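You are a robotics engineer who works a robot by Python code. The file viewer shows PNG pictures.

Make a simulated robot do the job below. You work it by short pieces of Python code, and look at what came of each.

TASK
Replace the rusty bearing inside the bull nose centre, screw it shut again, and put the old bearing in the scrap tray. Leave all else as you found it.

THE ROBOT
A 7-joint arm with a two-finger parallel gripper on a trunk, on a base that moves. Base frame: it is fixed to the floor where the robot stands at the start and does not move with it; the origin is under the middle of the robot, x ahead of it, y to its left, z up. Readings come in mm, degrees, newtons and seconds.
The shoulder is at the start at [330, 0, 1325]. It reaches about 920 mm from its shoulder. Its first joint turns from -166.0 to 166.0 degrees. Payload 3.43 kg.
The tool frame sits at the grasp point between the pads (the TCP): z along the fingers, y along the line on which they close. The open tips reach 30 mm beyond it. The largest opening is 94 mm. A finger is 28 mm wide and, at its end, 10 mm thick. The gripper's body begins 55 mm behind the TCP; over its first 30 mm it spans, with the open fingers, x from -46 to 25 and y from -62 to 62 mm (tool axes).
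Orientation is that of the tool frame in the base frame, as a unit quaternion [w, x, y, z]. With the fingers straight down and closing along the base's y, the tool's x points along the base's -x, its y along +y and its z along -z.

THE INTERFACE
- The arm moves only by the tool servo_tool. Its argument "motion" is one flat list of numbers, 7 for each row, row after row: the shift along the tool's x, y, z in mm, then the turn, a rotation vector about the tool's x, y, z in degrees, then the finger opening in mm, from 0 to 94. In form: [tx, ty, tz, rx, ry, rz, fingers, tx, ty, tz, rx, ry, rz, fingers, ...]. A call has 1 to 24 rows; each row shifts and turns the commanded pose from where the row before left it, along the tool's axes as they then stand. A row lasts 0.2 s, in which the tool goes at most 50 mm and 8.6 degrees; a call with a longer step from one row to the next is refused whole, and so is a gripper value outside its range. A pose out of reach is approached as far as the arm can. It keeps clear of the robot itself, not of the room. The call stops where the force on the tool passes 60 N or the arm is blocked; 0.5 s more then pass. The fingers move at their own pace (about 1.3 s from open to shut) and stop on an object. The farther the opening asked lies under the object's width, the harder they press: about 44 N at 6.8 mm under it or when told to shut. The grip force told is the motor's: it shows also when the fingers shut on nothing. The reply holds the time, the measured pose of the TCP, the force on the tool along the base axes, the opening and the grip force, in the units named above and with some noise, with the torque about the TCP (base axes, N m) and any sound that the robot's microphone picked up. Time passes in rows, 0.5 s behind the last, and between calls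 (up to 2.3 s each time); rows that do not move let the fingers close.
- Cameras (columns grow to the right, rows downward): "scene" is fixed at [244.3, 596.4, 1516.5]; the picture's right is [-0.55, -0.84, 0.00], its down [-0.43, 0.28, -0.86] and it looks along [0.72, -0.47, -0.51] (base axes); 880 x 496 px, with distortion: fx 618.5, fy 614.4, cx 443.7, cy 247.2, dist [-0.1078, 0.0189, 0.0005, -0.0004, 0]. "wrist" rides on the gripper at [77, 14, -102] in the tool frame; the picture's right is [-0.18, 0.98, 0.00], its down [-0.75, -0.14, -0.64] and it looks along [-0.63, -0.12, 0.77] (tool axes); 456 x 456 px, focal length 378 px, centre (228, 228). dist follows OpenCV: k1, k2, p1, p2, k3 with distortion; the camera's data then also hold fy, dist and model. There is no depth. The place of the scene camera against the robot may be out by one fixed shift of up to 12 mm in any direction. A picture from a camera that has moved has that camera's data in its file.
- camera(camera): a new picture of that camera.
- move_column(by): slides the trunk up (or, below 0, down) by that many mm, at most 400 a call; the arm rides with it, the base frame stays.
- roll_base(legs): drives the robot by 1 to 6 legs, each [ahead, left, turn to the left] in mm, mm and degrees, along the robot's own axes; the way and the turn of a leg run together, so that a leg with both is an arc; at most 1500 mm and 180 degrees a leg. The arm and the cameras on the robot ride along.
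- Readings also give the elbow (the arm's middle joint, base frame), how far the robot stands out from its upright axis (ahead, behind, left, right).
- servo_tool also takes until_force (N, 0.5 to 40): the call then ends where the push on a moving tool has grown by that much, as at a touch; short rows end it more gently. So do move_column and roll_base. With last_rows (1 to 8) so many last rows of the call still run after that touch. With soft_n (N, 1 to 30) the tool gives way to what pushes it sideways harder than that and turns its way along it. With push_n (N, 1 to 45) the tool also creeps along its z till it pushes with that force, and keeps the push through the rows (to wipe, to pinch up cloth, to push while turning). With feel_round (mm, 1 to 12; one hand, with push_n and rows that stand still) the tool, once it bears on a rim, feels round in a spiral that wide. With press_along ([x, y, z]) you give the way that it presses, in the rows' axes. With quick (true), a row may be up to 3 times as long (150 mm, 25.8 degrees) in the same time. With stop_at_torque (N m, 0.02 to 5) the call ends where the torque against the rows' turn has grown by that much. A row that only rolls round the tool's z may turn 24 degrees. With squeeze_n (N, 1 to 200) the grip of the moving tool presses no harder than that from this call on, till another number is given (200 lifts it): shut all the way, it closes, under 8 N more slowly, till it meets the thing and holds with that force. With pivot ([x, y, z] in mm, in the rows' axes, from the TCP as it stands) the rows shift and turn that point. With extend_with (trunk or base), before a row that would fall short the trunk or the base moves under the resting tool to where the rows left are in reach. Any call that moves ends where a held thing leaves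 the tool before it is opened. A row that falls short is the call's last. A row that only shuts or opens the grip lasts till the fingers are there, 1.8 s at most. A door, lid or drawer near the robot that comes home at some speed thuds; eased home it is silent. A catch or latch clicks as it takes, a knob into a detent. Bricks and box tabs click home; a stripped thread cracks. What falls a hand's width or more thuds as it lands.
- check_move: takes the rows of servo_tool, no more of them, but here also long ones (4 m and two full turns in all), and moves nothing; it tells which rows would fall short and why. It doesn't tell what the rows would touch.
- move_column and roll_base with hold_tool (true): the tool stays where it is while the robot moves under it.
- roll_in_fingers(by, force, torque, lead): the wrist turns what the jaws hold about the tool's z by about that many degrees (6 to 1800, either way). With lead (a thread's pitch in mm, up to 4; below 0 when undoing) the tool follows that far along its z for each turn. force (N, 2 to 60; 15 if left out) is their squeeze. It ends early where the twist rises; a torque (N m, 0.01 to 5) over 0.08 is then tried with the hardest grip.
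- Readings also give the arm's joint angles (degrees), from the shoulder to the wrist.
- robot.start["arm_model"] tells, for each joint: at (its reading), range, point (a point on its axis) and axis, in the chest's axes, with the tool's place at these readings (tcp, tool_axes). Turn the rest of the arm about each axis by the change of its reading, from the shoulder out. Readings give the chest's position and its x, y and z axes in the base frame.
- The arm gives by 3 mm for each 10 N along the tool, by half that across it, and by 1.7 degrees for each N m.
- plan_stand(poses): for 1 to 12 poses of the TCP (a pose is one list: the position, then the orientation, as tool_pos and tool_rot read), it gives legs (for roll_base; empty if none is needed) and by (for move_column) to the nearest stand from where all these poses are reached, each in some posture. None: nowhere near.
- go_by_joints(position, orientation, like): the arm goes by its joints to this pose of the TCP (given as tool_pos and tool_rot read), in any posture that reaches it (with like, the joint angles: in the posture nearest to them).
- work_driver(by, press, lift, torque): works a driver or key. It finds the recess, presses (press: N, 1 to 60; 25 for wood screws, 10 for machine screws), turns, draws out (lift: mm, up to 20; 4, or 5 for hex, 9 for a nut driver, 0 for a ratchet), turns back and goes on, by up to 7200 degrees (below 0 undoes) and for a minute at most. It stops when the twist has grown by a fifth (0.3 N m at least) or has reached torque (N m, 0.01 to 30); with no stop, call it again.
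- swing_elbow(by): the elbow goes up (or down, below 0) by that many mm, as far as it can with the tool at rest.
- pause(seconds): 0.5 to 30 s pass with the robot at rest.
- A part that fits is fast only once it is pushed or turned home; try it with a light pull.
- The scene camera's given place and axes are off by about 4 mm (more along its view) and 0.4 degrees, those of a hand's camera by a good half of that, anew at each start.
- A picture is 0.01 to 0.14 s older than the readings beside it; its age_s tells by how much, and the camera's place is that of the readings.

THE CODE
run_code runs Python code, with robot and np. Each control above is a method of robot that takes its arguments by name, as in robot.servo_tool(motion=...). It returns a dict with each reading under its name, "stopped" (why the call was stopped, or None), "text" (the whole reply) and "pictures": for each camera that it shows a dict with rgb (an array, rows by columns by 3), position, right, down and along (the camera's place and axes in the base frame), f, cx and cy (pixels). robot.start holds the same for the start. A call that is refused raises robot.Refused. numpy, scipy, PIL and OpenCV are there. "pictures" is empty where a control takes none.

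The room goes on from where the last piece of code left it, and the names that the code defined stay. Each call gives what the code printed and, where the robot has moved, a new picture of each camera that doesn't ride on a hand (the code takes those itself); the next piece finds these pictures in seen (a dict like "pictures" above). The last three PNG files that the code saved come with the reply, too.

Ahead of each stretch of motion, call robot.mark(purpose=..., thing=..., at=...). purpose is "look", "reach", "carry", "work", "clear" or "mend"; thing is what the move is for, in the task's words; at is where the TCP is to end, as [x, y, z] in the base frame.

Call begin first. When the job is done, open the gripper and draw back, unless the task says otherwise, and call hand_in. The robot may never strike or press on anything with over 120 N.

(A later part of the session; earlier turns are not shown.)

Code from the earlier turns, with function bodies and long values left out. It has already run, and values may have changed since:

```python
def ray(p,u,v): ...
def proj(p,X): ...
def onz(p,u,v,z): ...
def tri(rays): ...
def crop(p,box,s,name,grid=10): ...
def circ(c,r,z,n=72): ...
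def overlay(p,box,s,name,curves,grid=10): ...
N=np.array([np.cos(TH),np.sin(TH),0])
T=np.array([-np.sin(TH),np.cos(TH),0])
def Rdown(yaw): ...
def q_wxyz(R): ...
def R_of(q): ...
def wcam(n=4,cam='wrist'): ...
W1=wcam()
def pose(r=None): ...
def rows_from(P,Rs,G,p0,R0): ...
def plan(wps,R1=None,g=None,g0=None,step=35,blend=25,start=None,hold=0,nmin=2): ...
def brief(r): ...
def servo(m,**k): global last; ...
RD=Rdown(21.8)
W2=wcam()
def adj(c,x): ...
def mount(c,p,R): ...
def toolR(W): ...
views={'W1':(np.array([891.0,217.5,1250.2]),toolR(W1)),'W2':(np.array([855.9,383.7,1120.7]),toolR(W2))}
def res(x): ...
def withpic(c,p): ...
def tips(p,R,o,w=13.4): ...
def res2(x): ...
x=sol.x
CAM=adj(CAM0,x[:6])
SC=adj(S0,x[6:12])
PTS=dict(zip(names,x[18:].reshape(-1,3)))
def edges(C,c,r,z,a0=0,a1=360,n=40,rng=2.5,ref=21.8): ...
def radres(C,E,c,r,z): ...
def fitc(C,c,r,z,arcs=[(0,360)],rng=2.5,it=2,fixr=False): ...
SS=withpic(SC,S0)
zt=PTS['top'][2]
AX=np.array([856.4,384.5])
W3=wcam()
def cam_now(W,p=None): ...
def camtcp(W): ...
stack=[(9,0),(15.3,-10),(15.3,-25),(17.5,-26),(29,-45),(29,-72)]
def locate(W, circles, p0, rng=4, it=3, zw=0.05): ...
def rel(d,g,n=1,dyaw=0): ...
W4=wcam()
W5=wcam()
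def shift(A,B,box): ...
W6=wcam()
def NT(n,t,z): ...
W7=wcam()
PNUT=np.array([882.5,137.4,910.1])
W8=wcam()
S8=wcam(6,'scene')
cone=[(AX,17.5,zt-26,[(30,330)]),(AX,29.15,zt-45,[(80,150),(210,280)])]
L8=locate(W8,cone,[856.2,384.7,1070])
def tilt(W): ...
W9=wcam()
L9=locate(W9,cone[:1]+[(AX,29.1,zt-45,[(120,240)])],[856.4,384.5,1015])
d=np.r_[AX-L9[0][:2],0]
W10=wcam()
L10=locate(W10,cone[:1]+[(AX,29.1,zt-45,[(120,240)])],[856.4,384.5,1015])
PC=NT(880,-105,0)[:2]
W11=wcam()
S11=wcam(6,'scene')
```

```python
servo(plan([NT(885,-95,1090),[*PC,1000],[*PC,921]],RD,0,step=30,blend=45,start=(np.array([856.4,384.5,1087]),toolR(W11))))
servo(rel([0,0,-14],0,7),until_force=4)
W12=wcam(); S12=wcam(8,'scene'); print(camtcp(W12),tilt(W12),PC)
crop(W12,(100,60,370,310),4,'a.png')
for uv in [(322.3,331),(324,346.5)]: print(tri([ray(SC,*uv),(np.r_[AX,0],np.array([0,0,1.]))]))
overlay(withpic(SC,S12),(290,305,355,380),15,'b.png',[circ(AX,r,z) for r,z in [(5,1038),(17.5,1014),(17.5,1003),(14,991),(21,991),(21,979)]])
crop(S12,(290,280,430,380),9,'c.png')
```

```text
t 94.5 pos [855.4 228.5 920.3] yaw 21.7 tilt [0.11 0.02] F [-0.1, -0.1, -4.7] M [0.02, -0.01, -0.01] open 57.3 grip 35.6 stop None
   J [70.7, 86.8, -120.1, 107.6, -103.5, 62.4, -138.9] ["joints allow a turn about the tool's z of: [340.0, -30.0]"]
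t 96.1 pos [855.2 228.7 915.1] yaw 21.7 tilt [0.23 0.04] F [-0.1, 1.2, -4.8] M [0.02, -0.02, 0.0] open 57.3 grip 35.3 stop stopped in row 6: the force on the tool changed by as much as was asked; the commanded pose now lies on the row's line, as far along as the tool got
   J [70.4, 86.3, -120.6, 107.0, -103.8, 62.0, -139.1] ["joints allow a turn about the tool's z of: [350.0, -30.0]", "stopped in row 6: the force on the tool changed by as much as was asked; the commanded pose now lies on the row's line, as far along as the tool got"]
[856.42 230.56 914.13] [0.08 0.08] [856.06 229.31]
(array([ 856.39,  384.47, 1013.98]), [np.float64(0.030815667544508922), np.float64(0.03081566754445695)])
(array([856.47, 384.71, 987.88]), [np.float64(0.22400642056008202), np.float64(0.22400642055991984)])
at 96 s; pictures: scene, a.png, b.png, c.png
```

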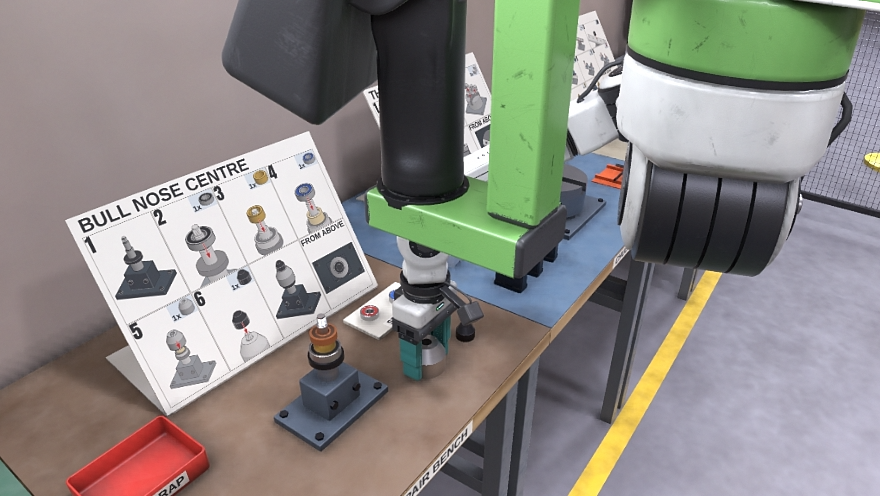

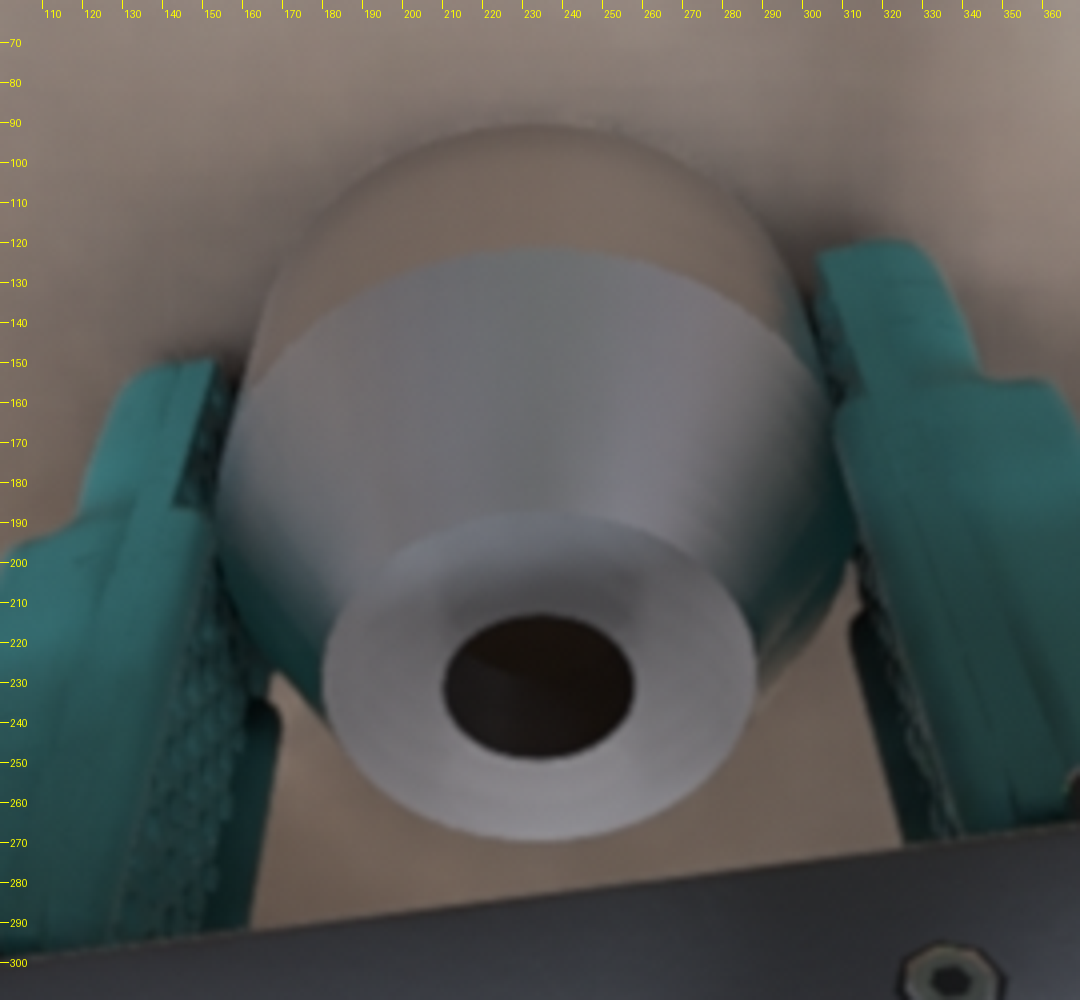

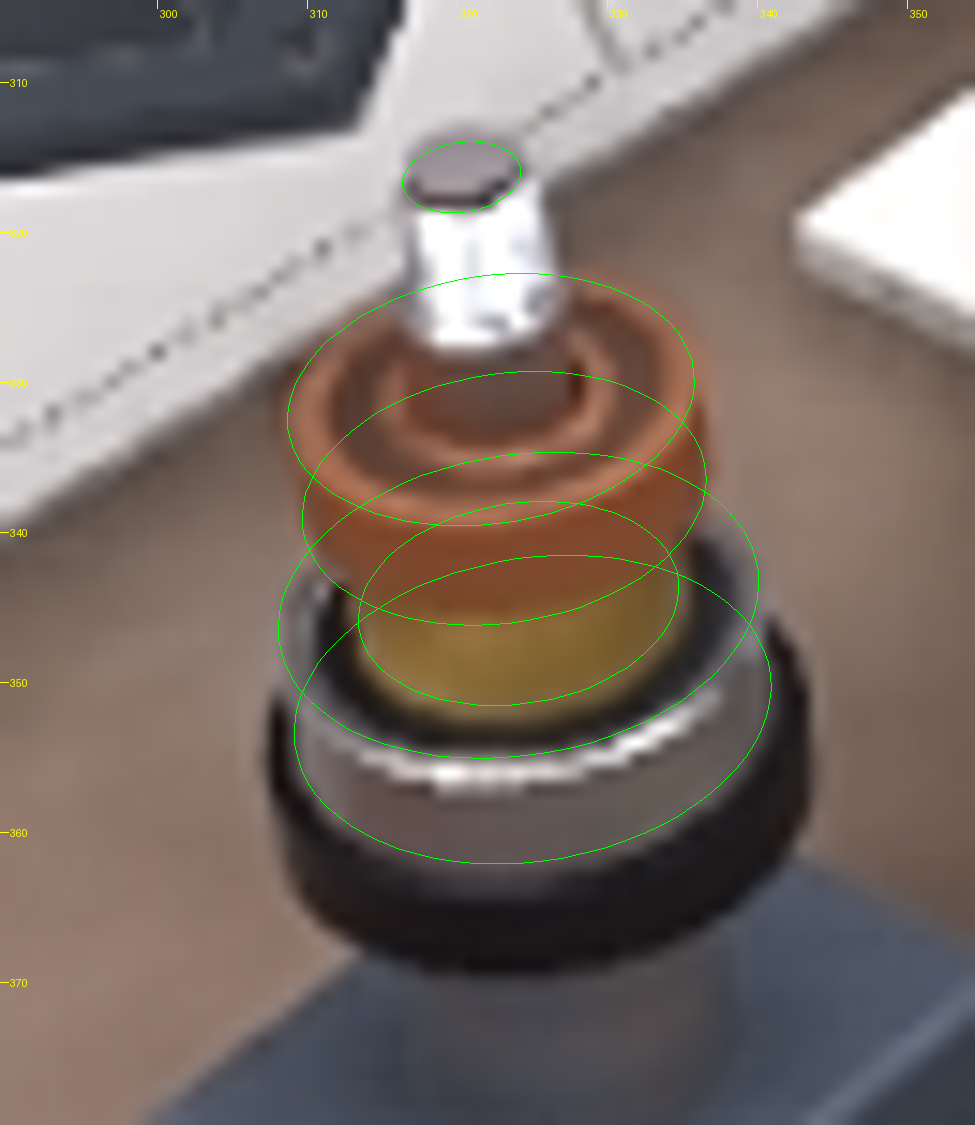

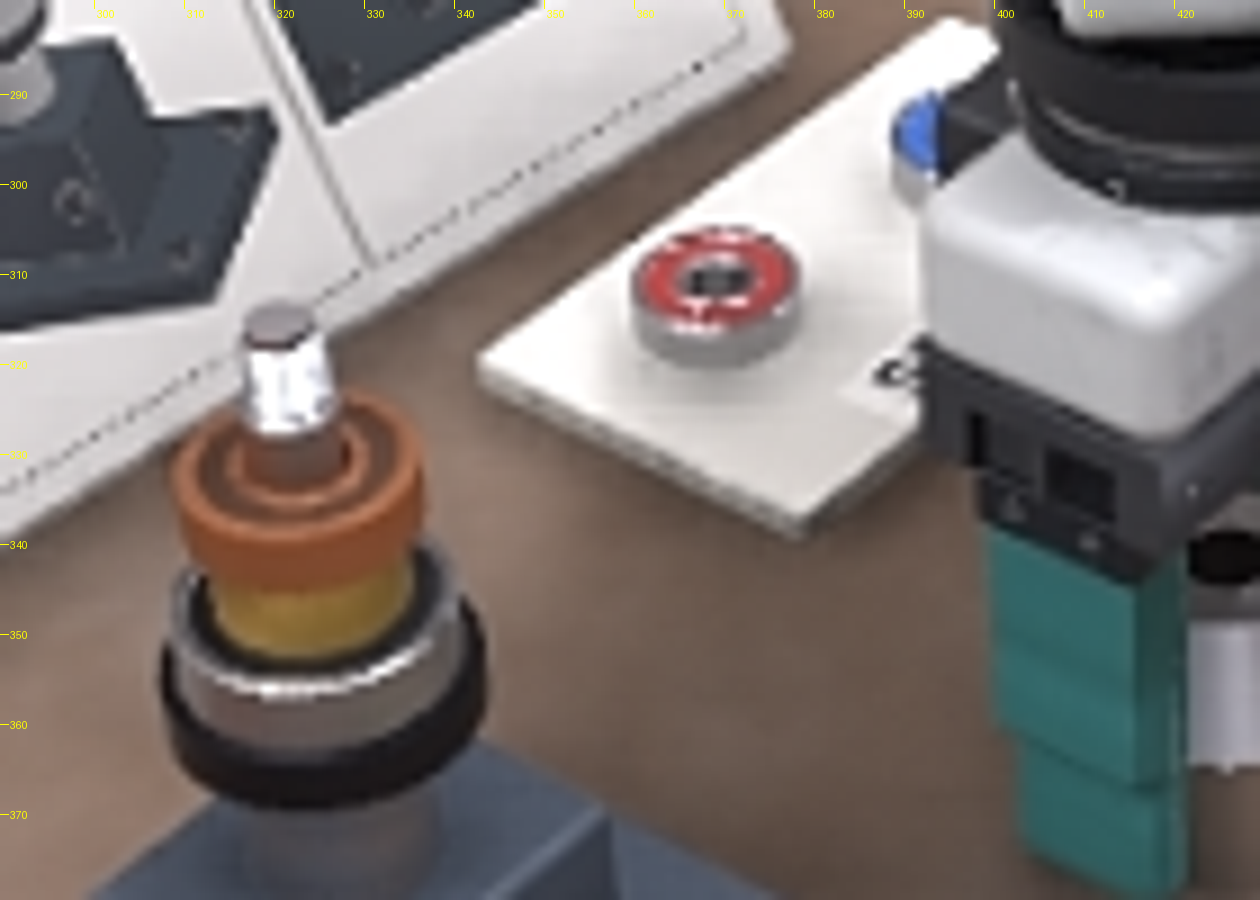

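```python
PCONE=np.array([856.06,229.31,914.3])
robot.mark(purpose='clear',thing='cone of the bull nose centre',at=[856.,229.3,980.])
servo(rel([0,0,-0.4],74))
W12b=wcam()
robot.mark(purpose='reach',thing='rusty bearing',at=[856.4,384.5,1035.])
servo(plan([[*PC,1000],NT(905,-50,1095),[*AX,1095],[*AX,1072]],RD,74,step=32,blend=35,start=(PCONE,toolR(W12b))))
W13=wcam(); print(camtcp(W13),tilt(W13))
C13=cam_now(W13,[*AX,1072])
overlay(C13,(150,30,320,200),7,'a.png',[circ(AX,r,z) for r,z in [(5,1038.5),(17.5,1014.3),(7.5,1014.3),(21,988.5),(24,977)]])
crop(W13,(150,30,320,200),7,'b.png')
```

```text
t 96.8 pos [855.5 228.7 914.8] yaw 21.7 tilt [0.23 0.04] F [-0.4, -0.8, 0.7] M [0.02, 0.0, 0.02] open 73.8 grip 0.1 stop None
   J [70.4, 86.3, -120.6, 106.8, -103.8, 62.0, -139.1] ["joints allow a turn about the tool's z of: [350.0, -30.0]"]
t 99.7 pos [ 855.4  382.7 1073.7] yaw 21.7 tilt [0.11 0.02] F [-0.2, -0.9, 0.0] M [0.01, -0.02, 0.02] open 73.8 grip 0.0 stop None
   J [50.8, 99.5, -105.5, 109.8, -86.1, 72.2, -122.9] ["joints allow a turn about the tool's z of: [300.0, -40.0]"]
[ 855.29  385.26 1072.87] [ 0.06 -0.03]
at 100 s; pictures: scene, a.png, b.png
```

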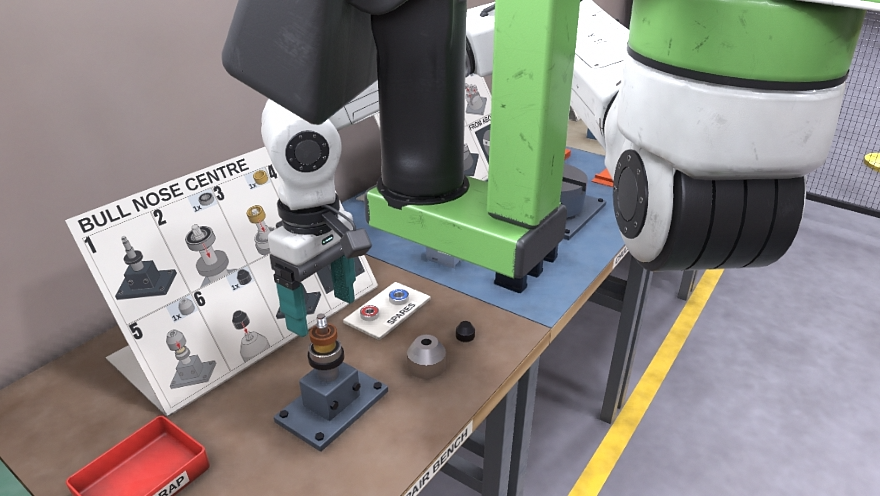

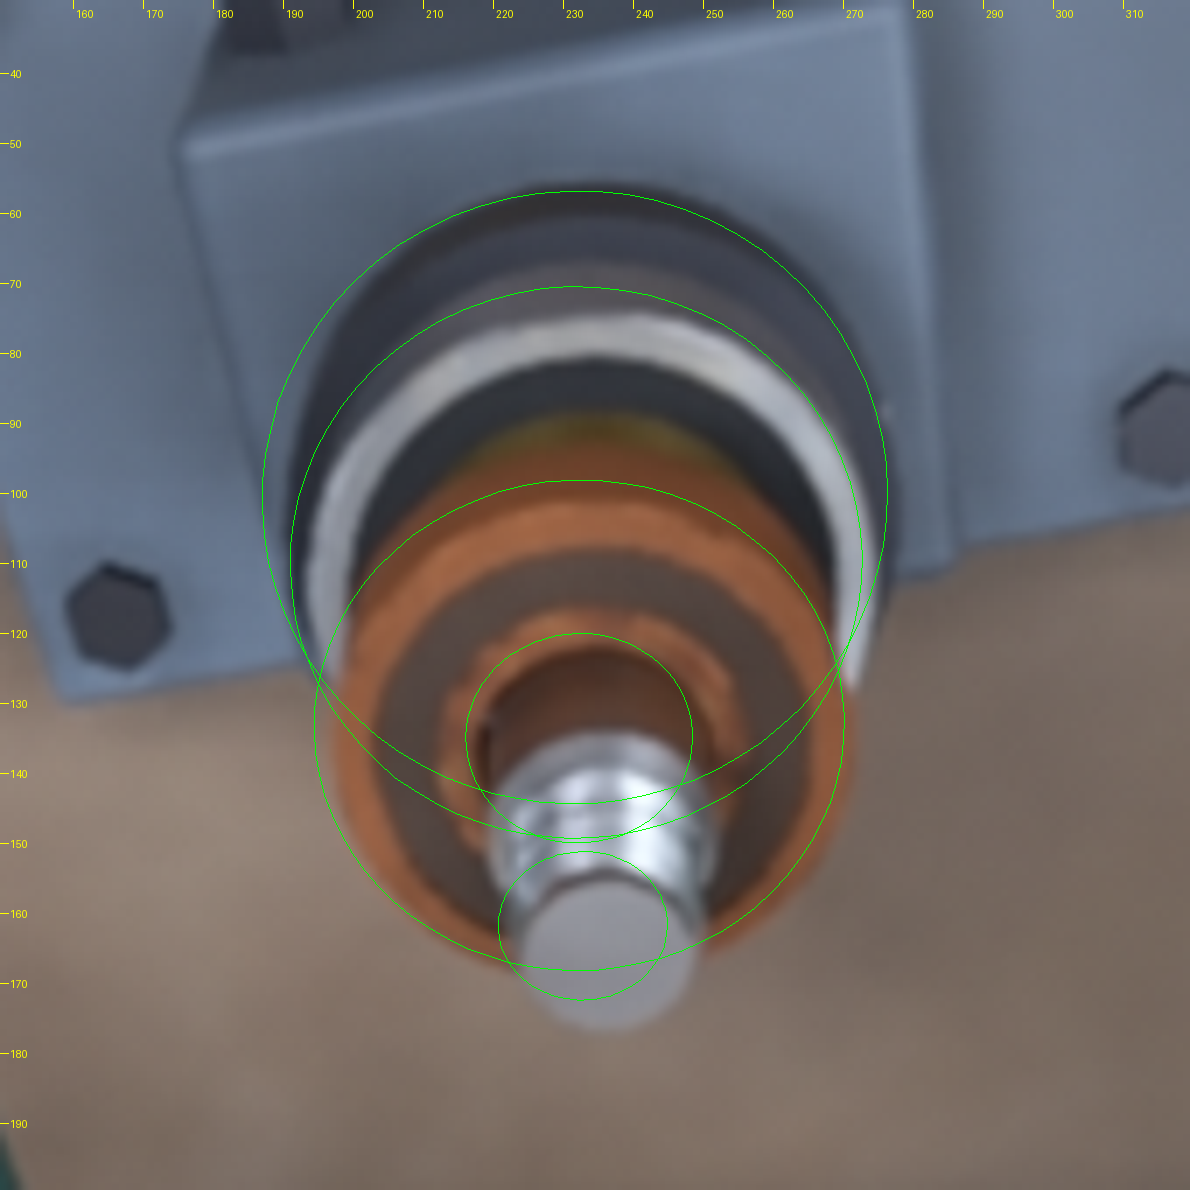

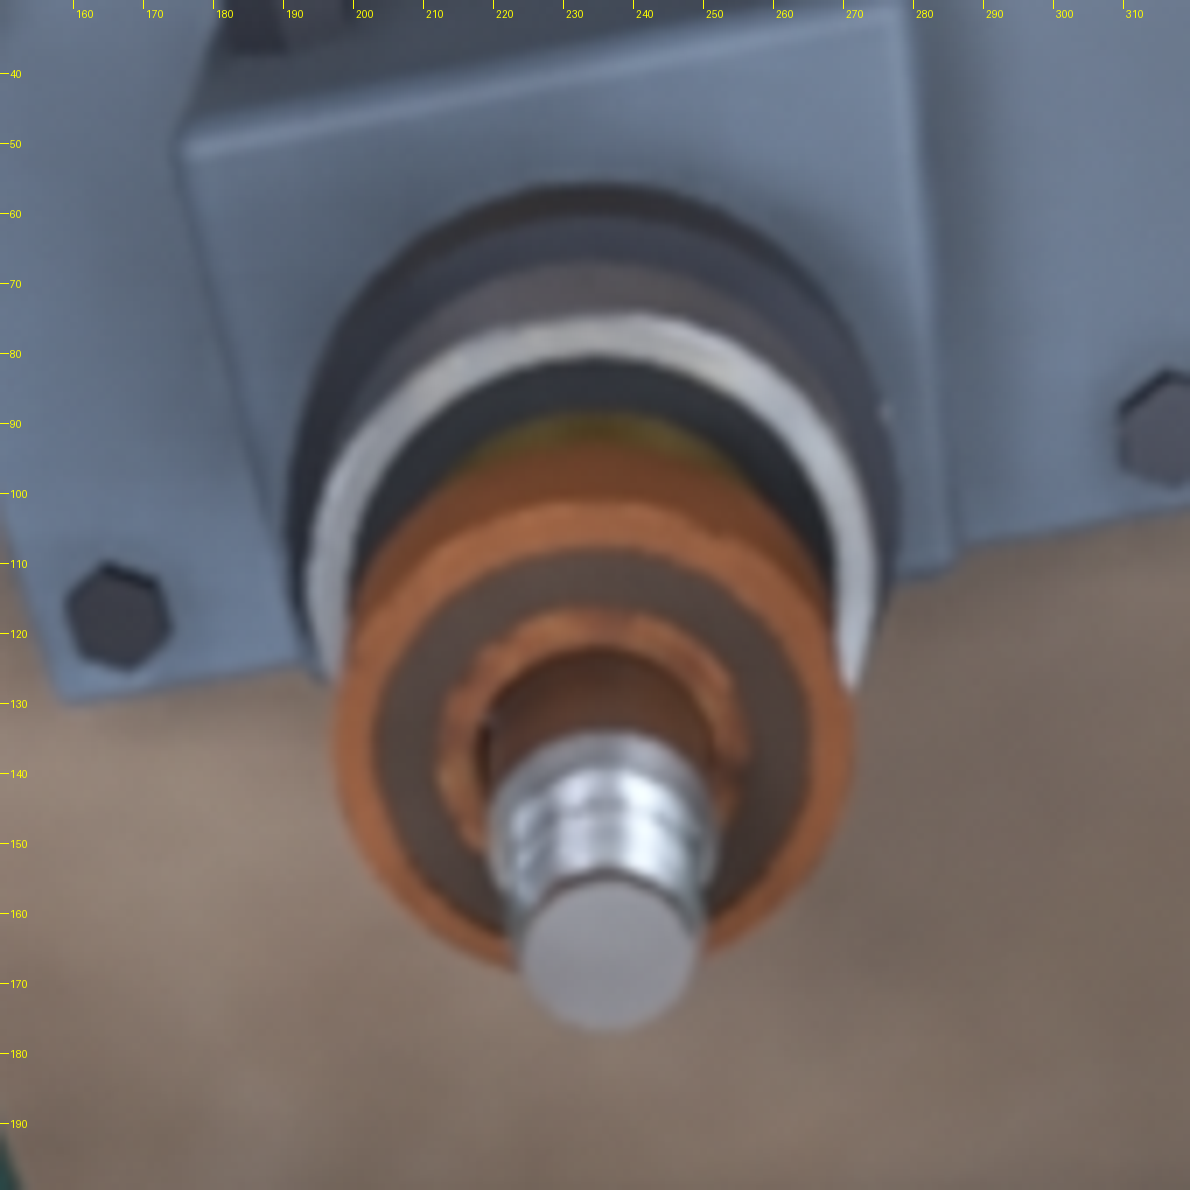

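```python
C10=cam_now(W10,L10[0]); C8=cam_now(W8,L8[0])
for z in (1038,1038.5,1039): print(z,fitc(C10,AX,5.1,z,[(-80,60)],2))
stud=[(AX,5.1,1038.6,[(-100,100)])]
L13=locate(W13,stud,[855.5,383,1071.8],zw=5); print(L13)
C13=cam_now(W13,L13[0])
for r_,z,arcs in [(5.1,1038.6,[(-110,90)]),(7,1025,[(80,260)]),(17.4,1014.3,[(30,310)]),(14.4,1014.3,[(30,310)]),(10.2,1014.3,[(60,280)]),(7.8,1014.3,[(80,260)]),(17.4,1004,[(120,220)]),(21,989,[(70,270)]),(18.1,989,[(80,260)]),(24,970,[(110,230)])]:
    print(r_,z,fitc(C13,AX,r_,z,arcs,2))
C1=withpic(mount(CAM,views['W1'][0]+x[15:18],views['W1'][1]),W1)
print('blue',fitc(C1,PTS['blue'],16,899.4,rng=1.5),'red',fitc(C1,PTS['red'],14,897.2,rng=1.5))
overlay(SS,(335,275,435,345),12,'a.png',[circ(PTS['blue'],17.5,899.4),circ(PTS['blue'],7.7,899.4),circ(PTS['blue'],17.5,888.4),circ(PTS['red'],17.5,897.2),circ(PTS['red'],7.7,897.2)])
```

```text
1038 (array([856.61, 384.98]), np.float64(5.006264108134919), 0.043562256974606584, 27)
1038.5 (array([856.08, 384.85]), np.float64(5.016280663397345), 0.05449993153402399, 27)
1039 (array([855.44, 384.63]), np.float64(5.14099280962276), 0.05044407950548724, 26)
(array([ 854.92,  382.66, 1071.8 ]), [0.0], 0.04347787995386998)
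5.1 1038.6 (array([856.41, 384.51]), np.float64(5.096450768005527), 0.042160105837477424, 40)
7 1025 (array([856.02, 384.35]), np.float64(7.368232434142316), 0.023699952209617958, 35)
17.4 1014.3 (array([855.74, 383.79]), np.float64(17.239366038684697), 0.06686112215878381, 54)
14.4 1014.3 (array([856.05, 383.8 ]), np.float64(14.660138016585591), 0.05828243677641609, 56)
10.2 1014.3 (array([855.69, 383.73]), np.float64(10.201079887523493), 0.12260150452095608, 44)
7.8 1014.3 (array([855.98, 383.92]), np.float64(7.999776220429028), 0.029867237146755432, 35)
17.4 1004 (array([856.46, 383.92]), np.float64(17.811066038117854), 0.05964236014961344, 14)
21 989 (array([855.96, 384.08]), np.float64(20.827836371652293), 0.11268731244106434, 40)
18.1 989 (array([856.17, 384.2 ]), np.float64(18.104540665250056), 0.011537627143070495, 36)
24 970 (array([855.47, 384.11]), np.float64(23.539859862795165), 0.03688809429147, 24)
blue (array([1019.76,  182.34]), np.float64(16.050173139727807), 0.3677633376467959, 72) red (array([1007.28,  246.18]), np.float64(14.549216428075773), 0.2197303074032213, 72)
at 100 s; pictures: a.png
```

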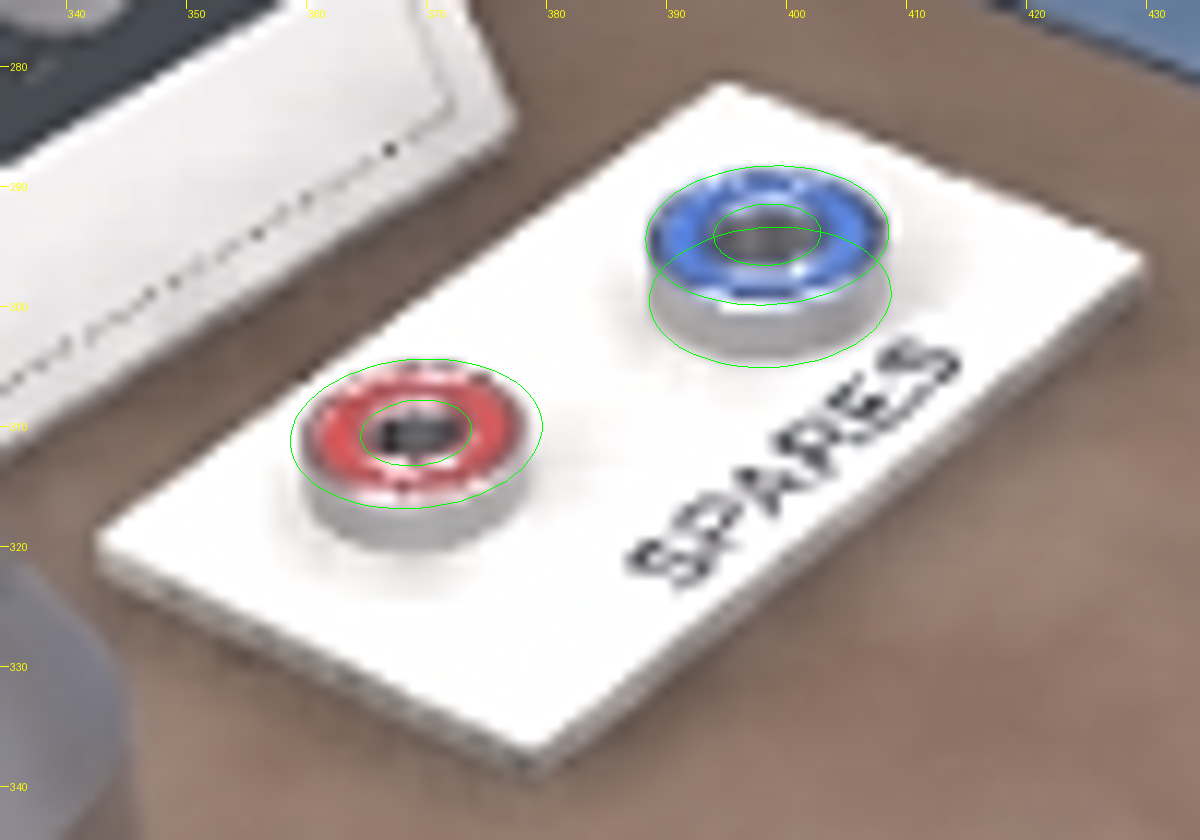

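```python
servo(plan([[856.2,384.3,1035.3]],None,50,start=(L13[0],toolR(W13))))
W14=wcam(); L14=locate(W14,stud,[856.2,384.3,1035.3],zw=5); print(L14,camtcp(W14))
C14=cam_now(W14,L14[0])
for r_,z,arcs in [(7.3,1025,[(80,260)]),(14.6,1014.3,[(30,310)]),(18.1,989,[(100,240)])]: print(r_,z,fitc(C14,AX,r_,z,arcs,2.5))
d=np.r_[np.array([856.2,384.3])-L14[0][:2],0]; print(d)
servo(rel(d if np.linalg.norm(d)<1.5 else [0,0,0],0),squeeze_n=30)
W15=wcam(); S15=wcam(4,'scene'); L15=locate(W15,stud,[856.2,384.3,1035.3],zw=5); print(L15)
crop(W15,(130,70,340,260),6,'a.png'); crop(S15,(280,290,370,380),10,'b.png')
for n,(u,v,z) in dict(a=(160,414,914),b=(205,448,914),c=(65,481,914),b2=(209,466,879),fl=(165.5,433,881)).items(): 
    X=onz(SC,u,v,z); print(n,X,X@N,X@T)
```

```text
t 100.9 pos [ 858.   385.8 1035.4] yaw 22.3 tilt [0. 0.] F [0.3, -0.4, -0.5] M [-0.01, -0.02, -0.02] open 49.7 grip 0.1 stop None
   J [49.3, 96.2, -109.0, 107.9, -89.8, 70.0, -123.0] ["joints allow a turn about the tool's z of: [290.0, -40.0]"]
(array([ 855.7 ,  385.09, 1035.3 ]), [0.0], 0.08969293251446997) [ 857.    386.66 1036.78]
7.3 1025 (array([855.61, 384.38]), np.float64(7.3976997090711745), 0.032930948854779096, 36)
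14.6 1014.3 (array([855.6, 383.9]), np.float64(14.825258418364285), 0.07570189601642596, 56)
18.1 989 (array([855.68, 384.29]), np.float64(18.259012651827852), 0.010210767540630883, 28)
[ 0.5  -0.79  0.  ]
t 102.7 pos [ 858.2  384.  1036.6] yaw 21.9 tilt [-0.16  0.2 ] F [0.3, -1.1, 1.3] M [0.02, 0.0, 0.0] open 33.7 grip 26.2 stop None
   J [49.4, 96.2, -108.9, 107.8, -89.7, 70.1, -123.0] ["joints allow a turn about the tool's z of: [290.0, -40.0]"]
(array([ 856.71,  384.32, 1035.3 ]), [-0.04], 0.06524696708958455)
a [932.2  599.71 914.  ] 1088.2497144185995 210.63447823829608
b [841.11 563.95 914.  ] 990.3926477083387 211.25258555273567
c [879.08 726.84 914.  ] 1086.134325576807 348.3989680300565
b2 [842.96 565.9  879.  ] 992.8366797717852 212.37894648096076
fl [929.03 601.24 881.  ] 1085.8676400808492 213.23213059600292
at 103 s; pictures: scene, a.png, b.png
```

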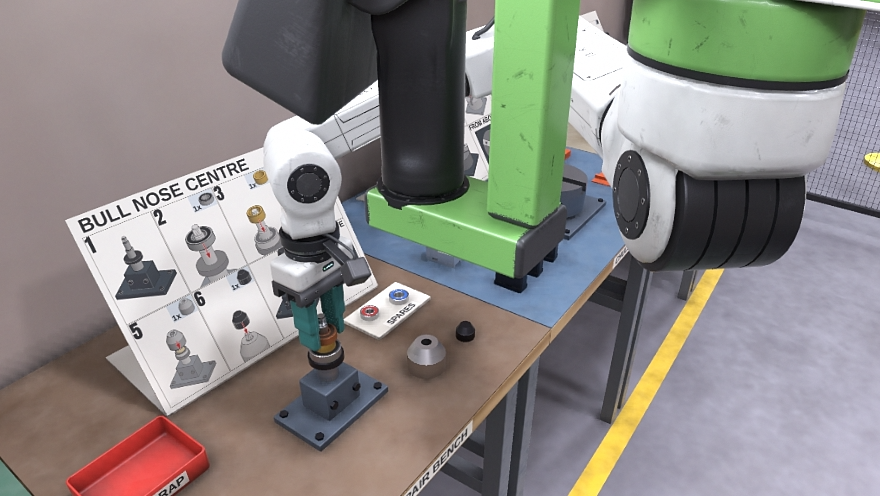

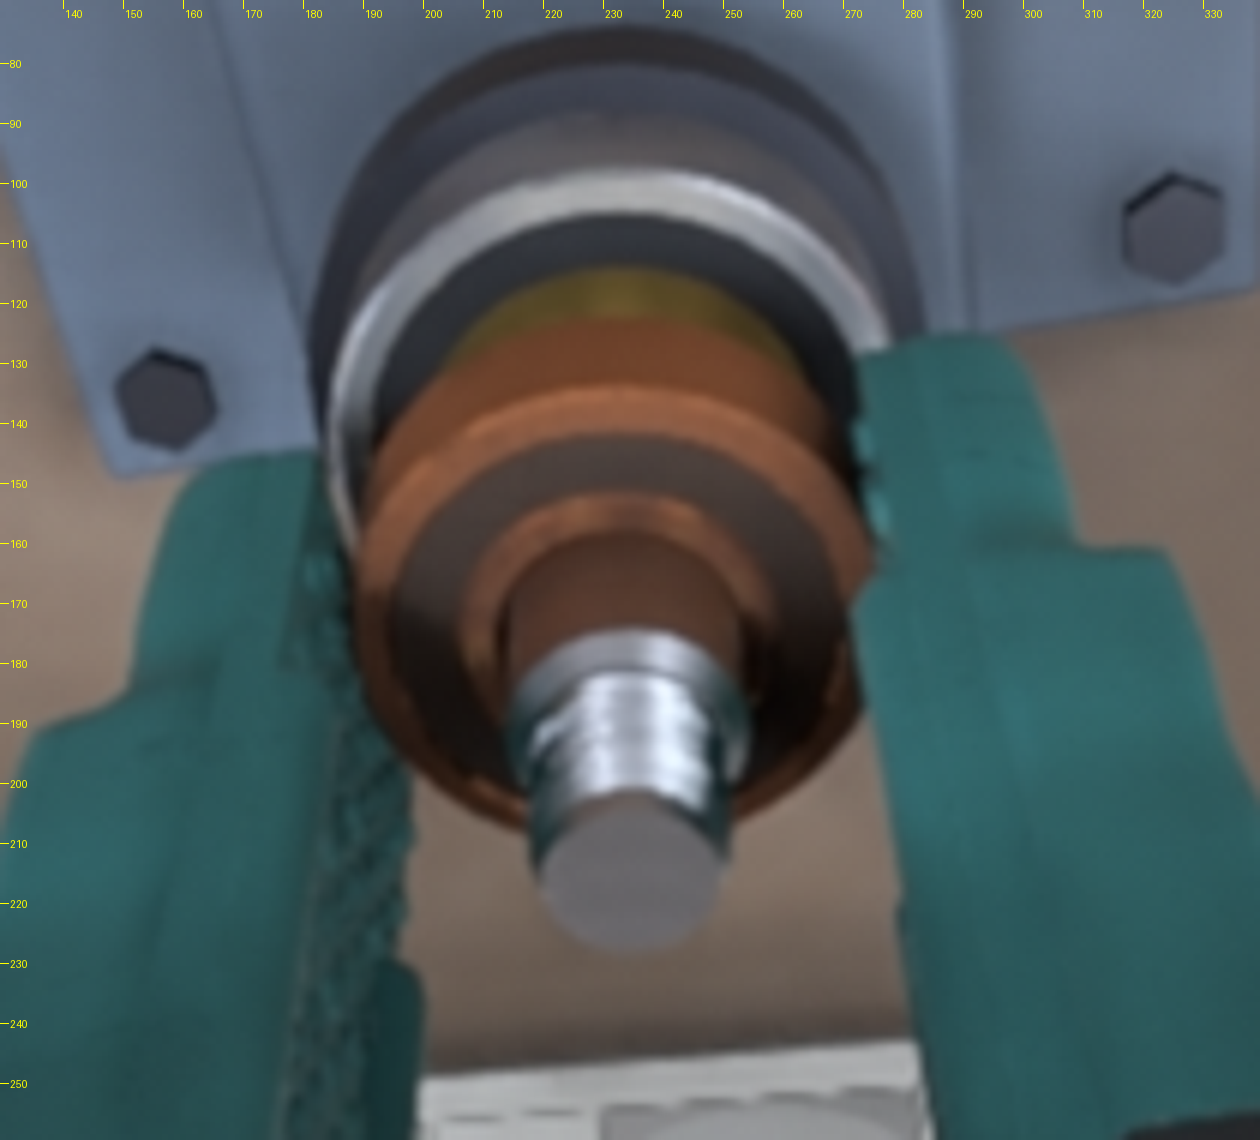

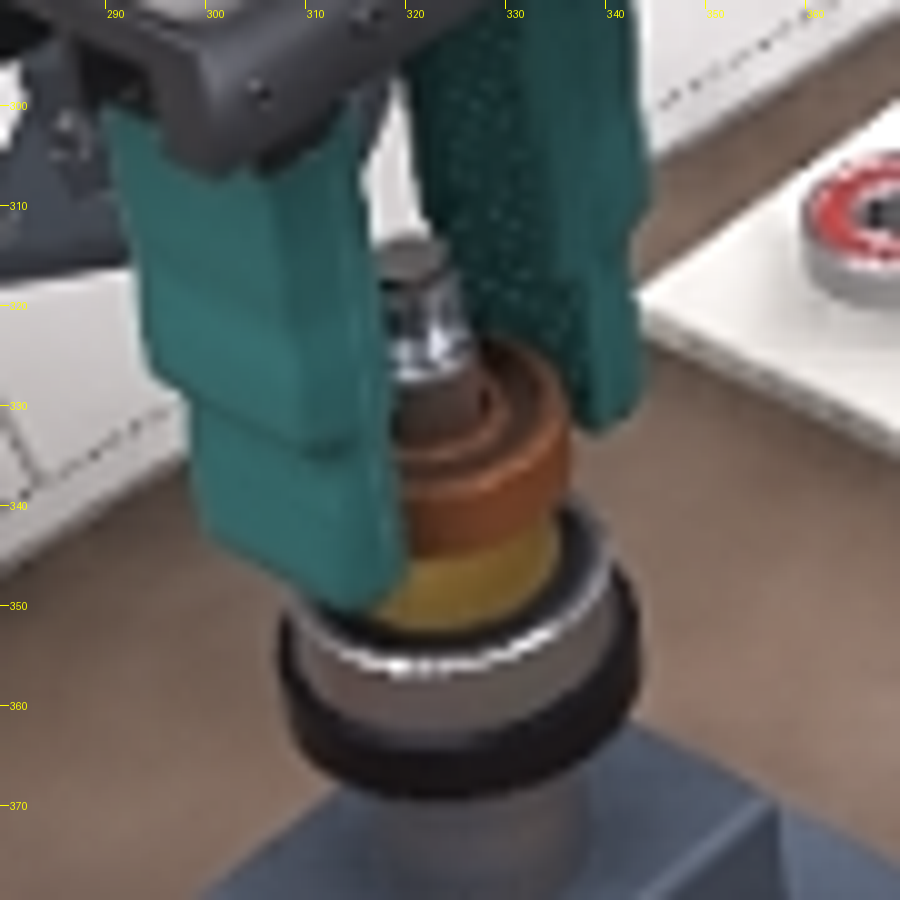

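```python
PT=NT(1036,280,0)[:2]
robot.mark(purpose='carry',thing='rusty bearing',at=[float(PT[0]),float(PT[1]),913.])
r=servo(rel([0,0,6],0,2)+rel([0,0,39],0,6),until_force=20)
W16=wcam(); S16=wcam(4,'scene')
crop(W16,(130,40,340,240),6,'a.png')
if r['stopped'] is None and r['opening']>30:
    servo(plan([[*AX,1088],NT(1020,245,1085),[*PT,990],[*PT,924]],RD,0,step=32,blend=45,start=(np.array([856.6,384.3,1080.3]),toolR(W16))))
    W17=wcam(); crop(W17,(0,0,456,310),3,'b.png',50)
    servo(rel([0,0,-18],0,9),until_force=3)
S17=wcam(6,'scene'); crop(S17,(290,305,355,380),15,'c.png')
```

```text
t 105.1 pos [ 858.3  384.  1081.2] yaw 21.9 tilt [-0.16  0.2 ] F [0.0, -0.4, -0.1] M [0.0, -0.03, 0.01] open 33.7 grip 26.0 stop None
   J [50.9, 100.1, -104.8, 109.4, -85.0, 72.8, -123.9] ["joints allow a turn about the tool's z of: [300.0, -40.0]"]
t 108.5 pos [859.5 645.3 924.8] yaw 21.9 tilt [-0.16  0.2 ] F [0.4, 0.6, -0.6] M [0.0, -0.01, 0.01] open 33.7 grip 26.7 stop None
   J [7.3, 81.2, -110.9, 63.3, -88.6, 67.4, -123.1] ["joints allow a turn about the tool's z of: [290.0, -40.0]"]
t 110.5 pos [859.2 643.6 914.6] yaw 21.9 tilt [-0.16  0.2 ] F [1.0, -0.8, -0.1] M [0.01, 0.02, -0.01] open 33.7 grip 25.8 stop stopped in row 7: the force on the tool changed by as much as was asked; the commanded pose now lies on the row's line, as far along as the tool got
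   J [7.0, 80.2, -111.2, 62.1, -88.9, 66.7, -123.6] ["joints allow a turn about the tool's z of: [290.0, -40.0]", "stopped in row 7: the force on the tool changed by as much as was asked; the commanded pose now lies on the row's line, as far along as the tool got"]
at 110 s; pictures: scene, a.png, b.png, c.png
```

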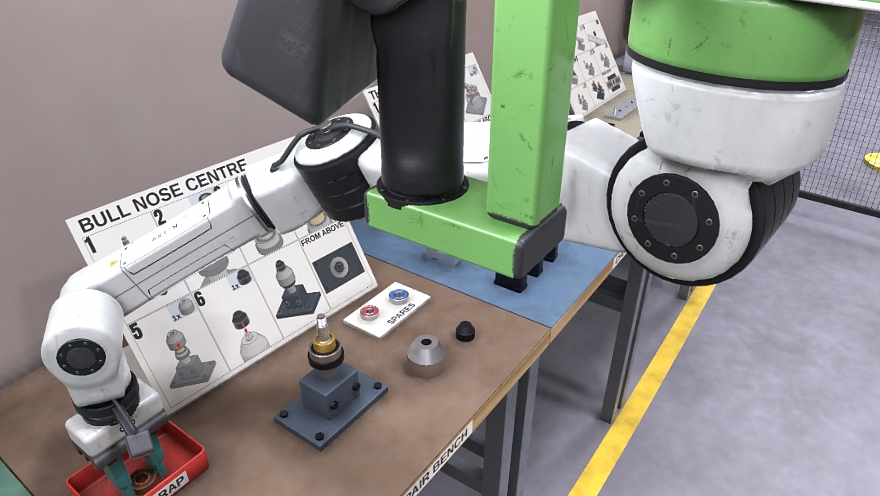

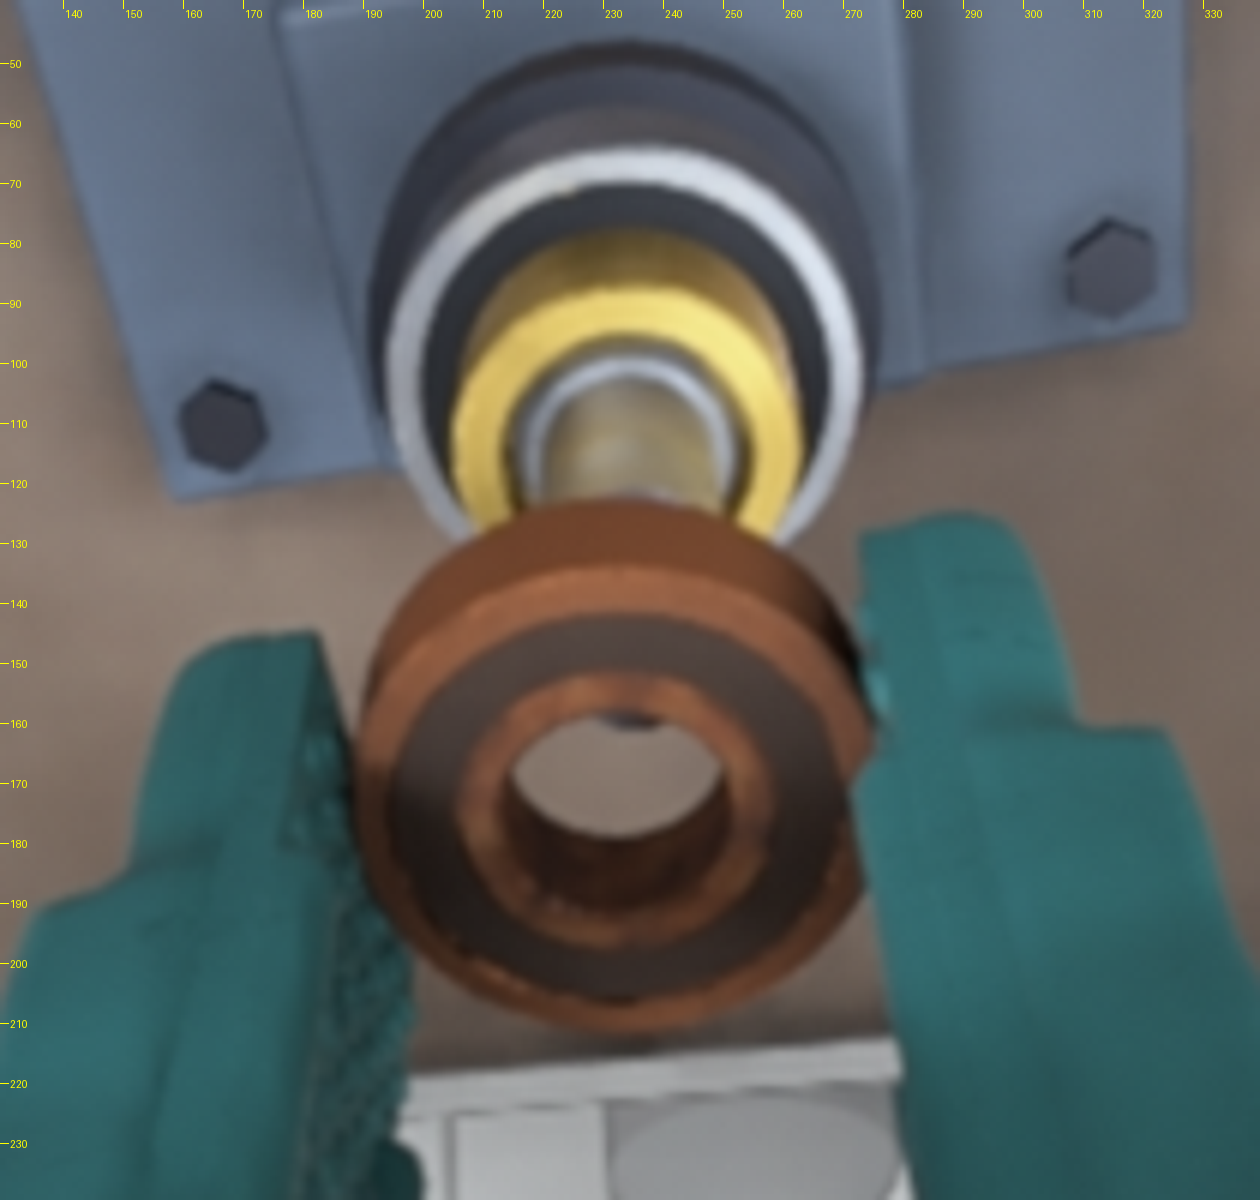

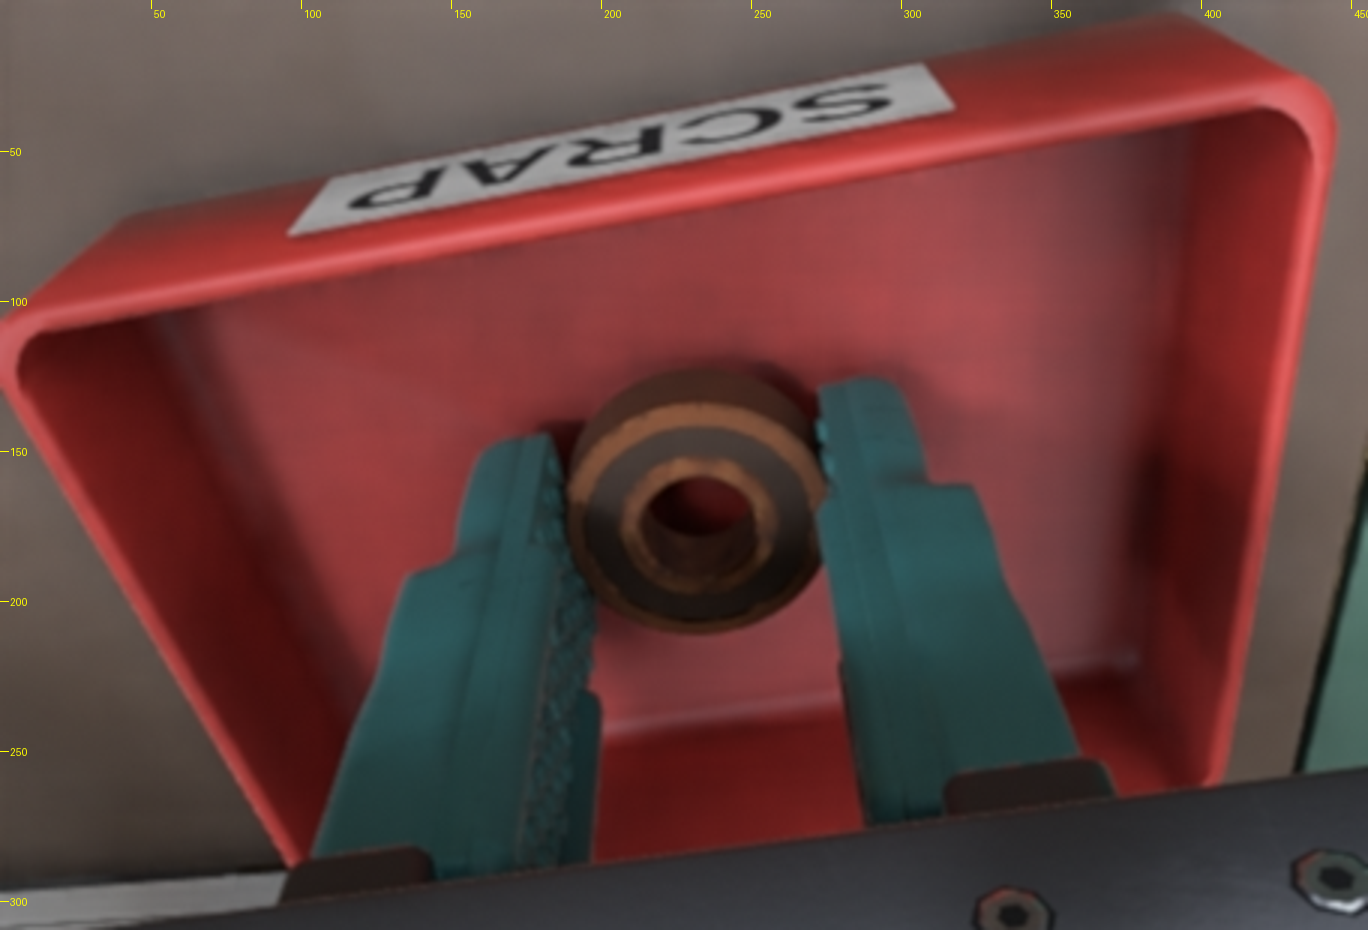

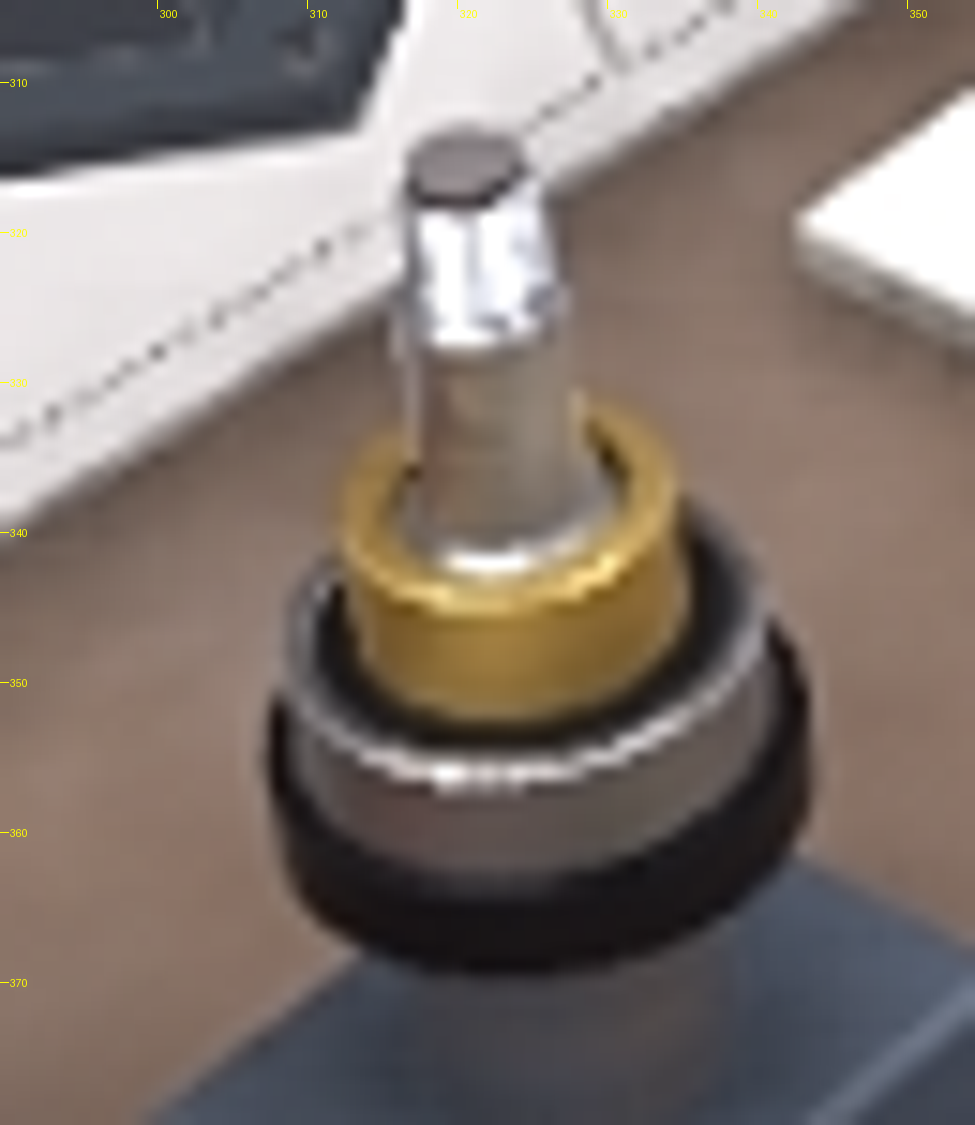

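```python
PB=np.array([1019.0,182.2])
m=plan([[*PT,985],NT(1010,130,1085),NT(1005,-60,1085),[*PB,1010],[*PB,952]],RD,50,step=36,blend=50,start=(np.array([*PT,913.8]),toolR(W17)))
print(len(m)//7,robot.check_move(motion=m)['text'])
robot.mark(purpose='clear',thing='rusty bearing',at=[float(PT[0]),float(PT[1]),985.])
servo(rel([0,0,0],50))
W18=wcam(); crop(W18,(0,0,456,310),2,'c.png',50)
robot.mark(purpose='reach',thing='new blue bearing',at=[1019.,182.2,917.])
servo(m)
W19=wcam(); S19=wcam(6,'scene'); print(camtcp(W19),tilt(W19))
C19=cam_now(W19,[*PB,952])
overlay(C19,(130,40,400,240),5,'a.png',[circ(PB,17.5,897),circ(PB,7.8,897),circ(PB,17.5,886)]+[[PTS[n]] for n in PTS])
overlay(withpic(SC,S19),(340,240,450,345),10,'b.png',tips(np.array([*PB,952]),toolR(W19),50))
```

```text
21 every row is in reach
t 111.2 pos [859.3 643.9 914.3] yaw 21.9 tilt [-0.16  0.2 ] F [0.0, 0.8, 0.0] M [-0.02, 0.01, -0.03] open 49.8 grip 0.0 stop None
   J [6.9, 80.2, -111.2, 62.0, -88.9, 66.7, -123.6] ['mean force: [-0.16, 0.05, 0.4]', "joints allow a turn about the tool's z of: [290.0, -40.0]"]
t 115.8 pos [1019.   181.4  951.3] yaw 21.9 tilt [-0.25  0.07] F [0.7, 0.1, 0.1] M [0.02, 0.01, 0.0] open 49.7 grip 0.0 stop None
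   J [63.9, 85.7, -112.6, 74.5, -88.0, 67.2, -169.4] ["joints allow a turn about the tool's z of: [340.0, 0.0]"]
[1017.83  182.62  951.9 ] [-0.09  0.11]
at 116 s; pictures: scene, c.png, a.png, b.png
```

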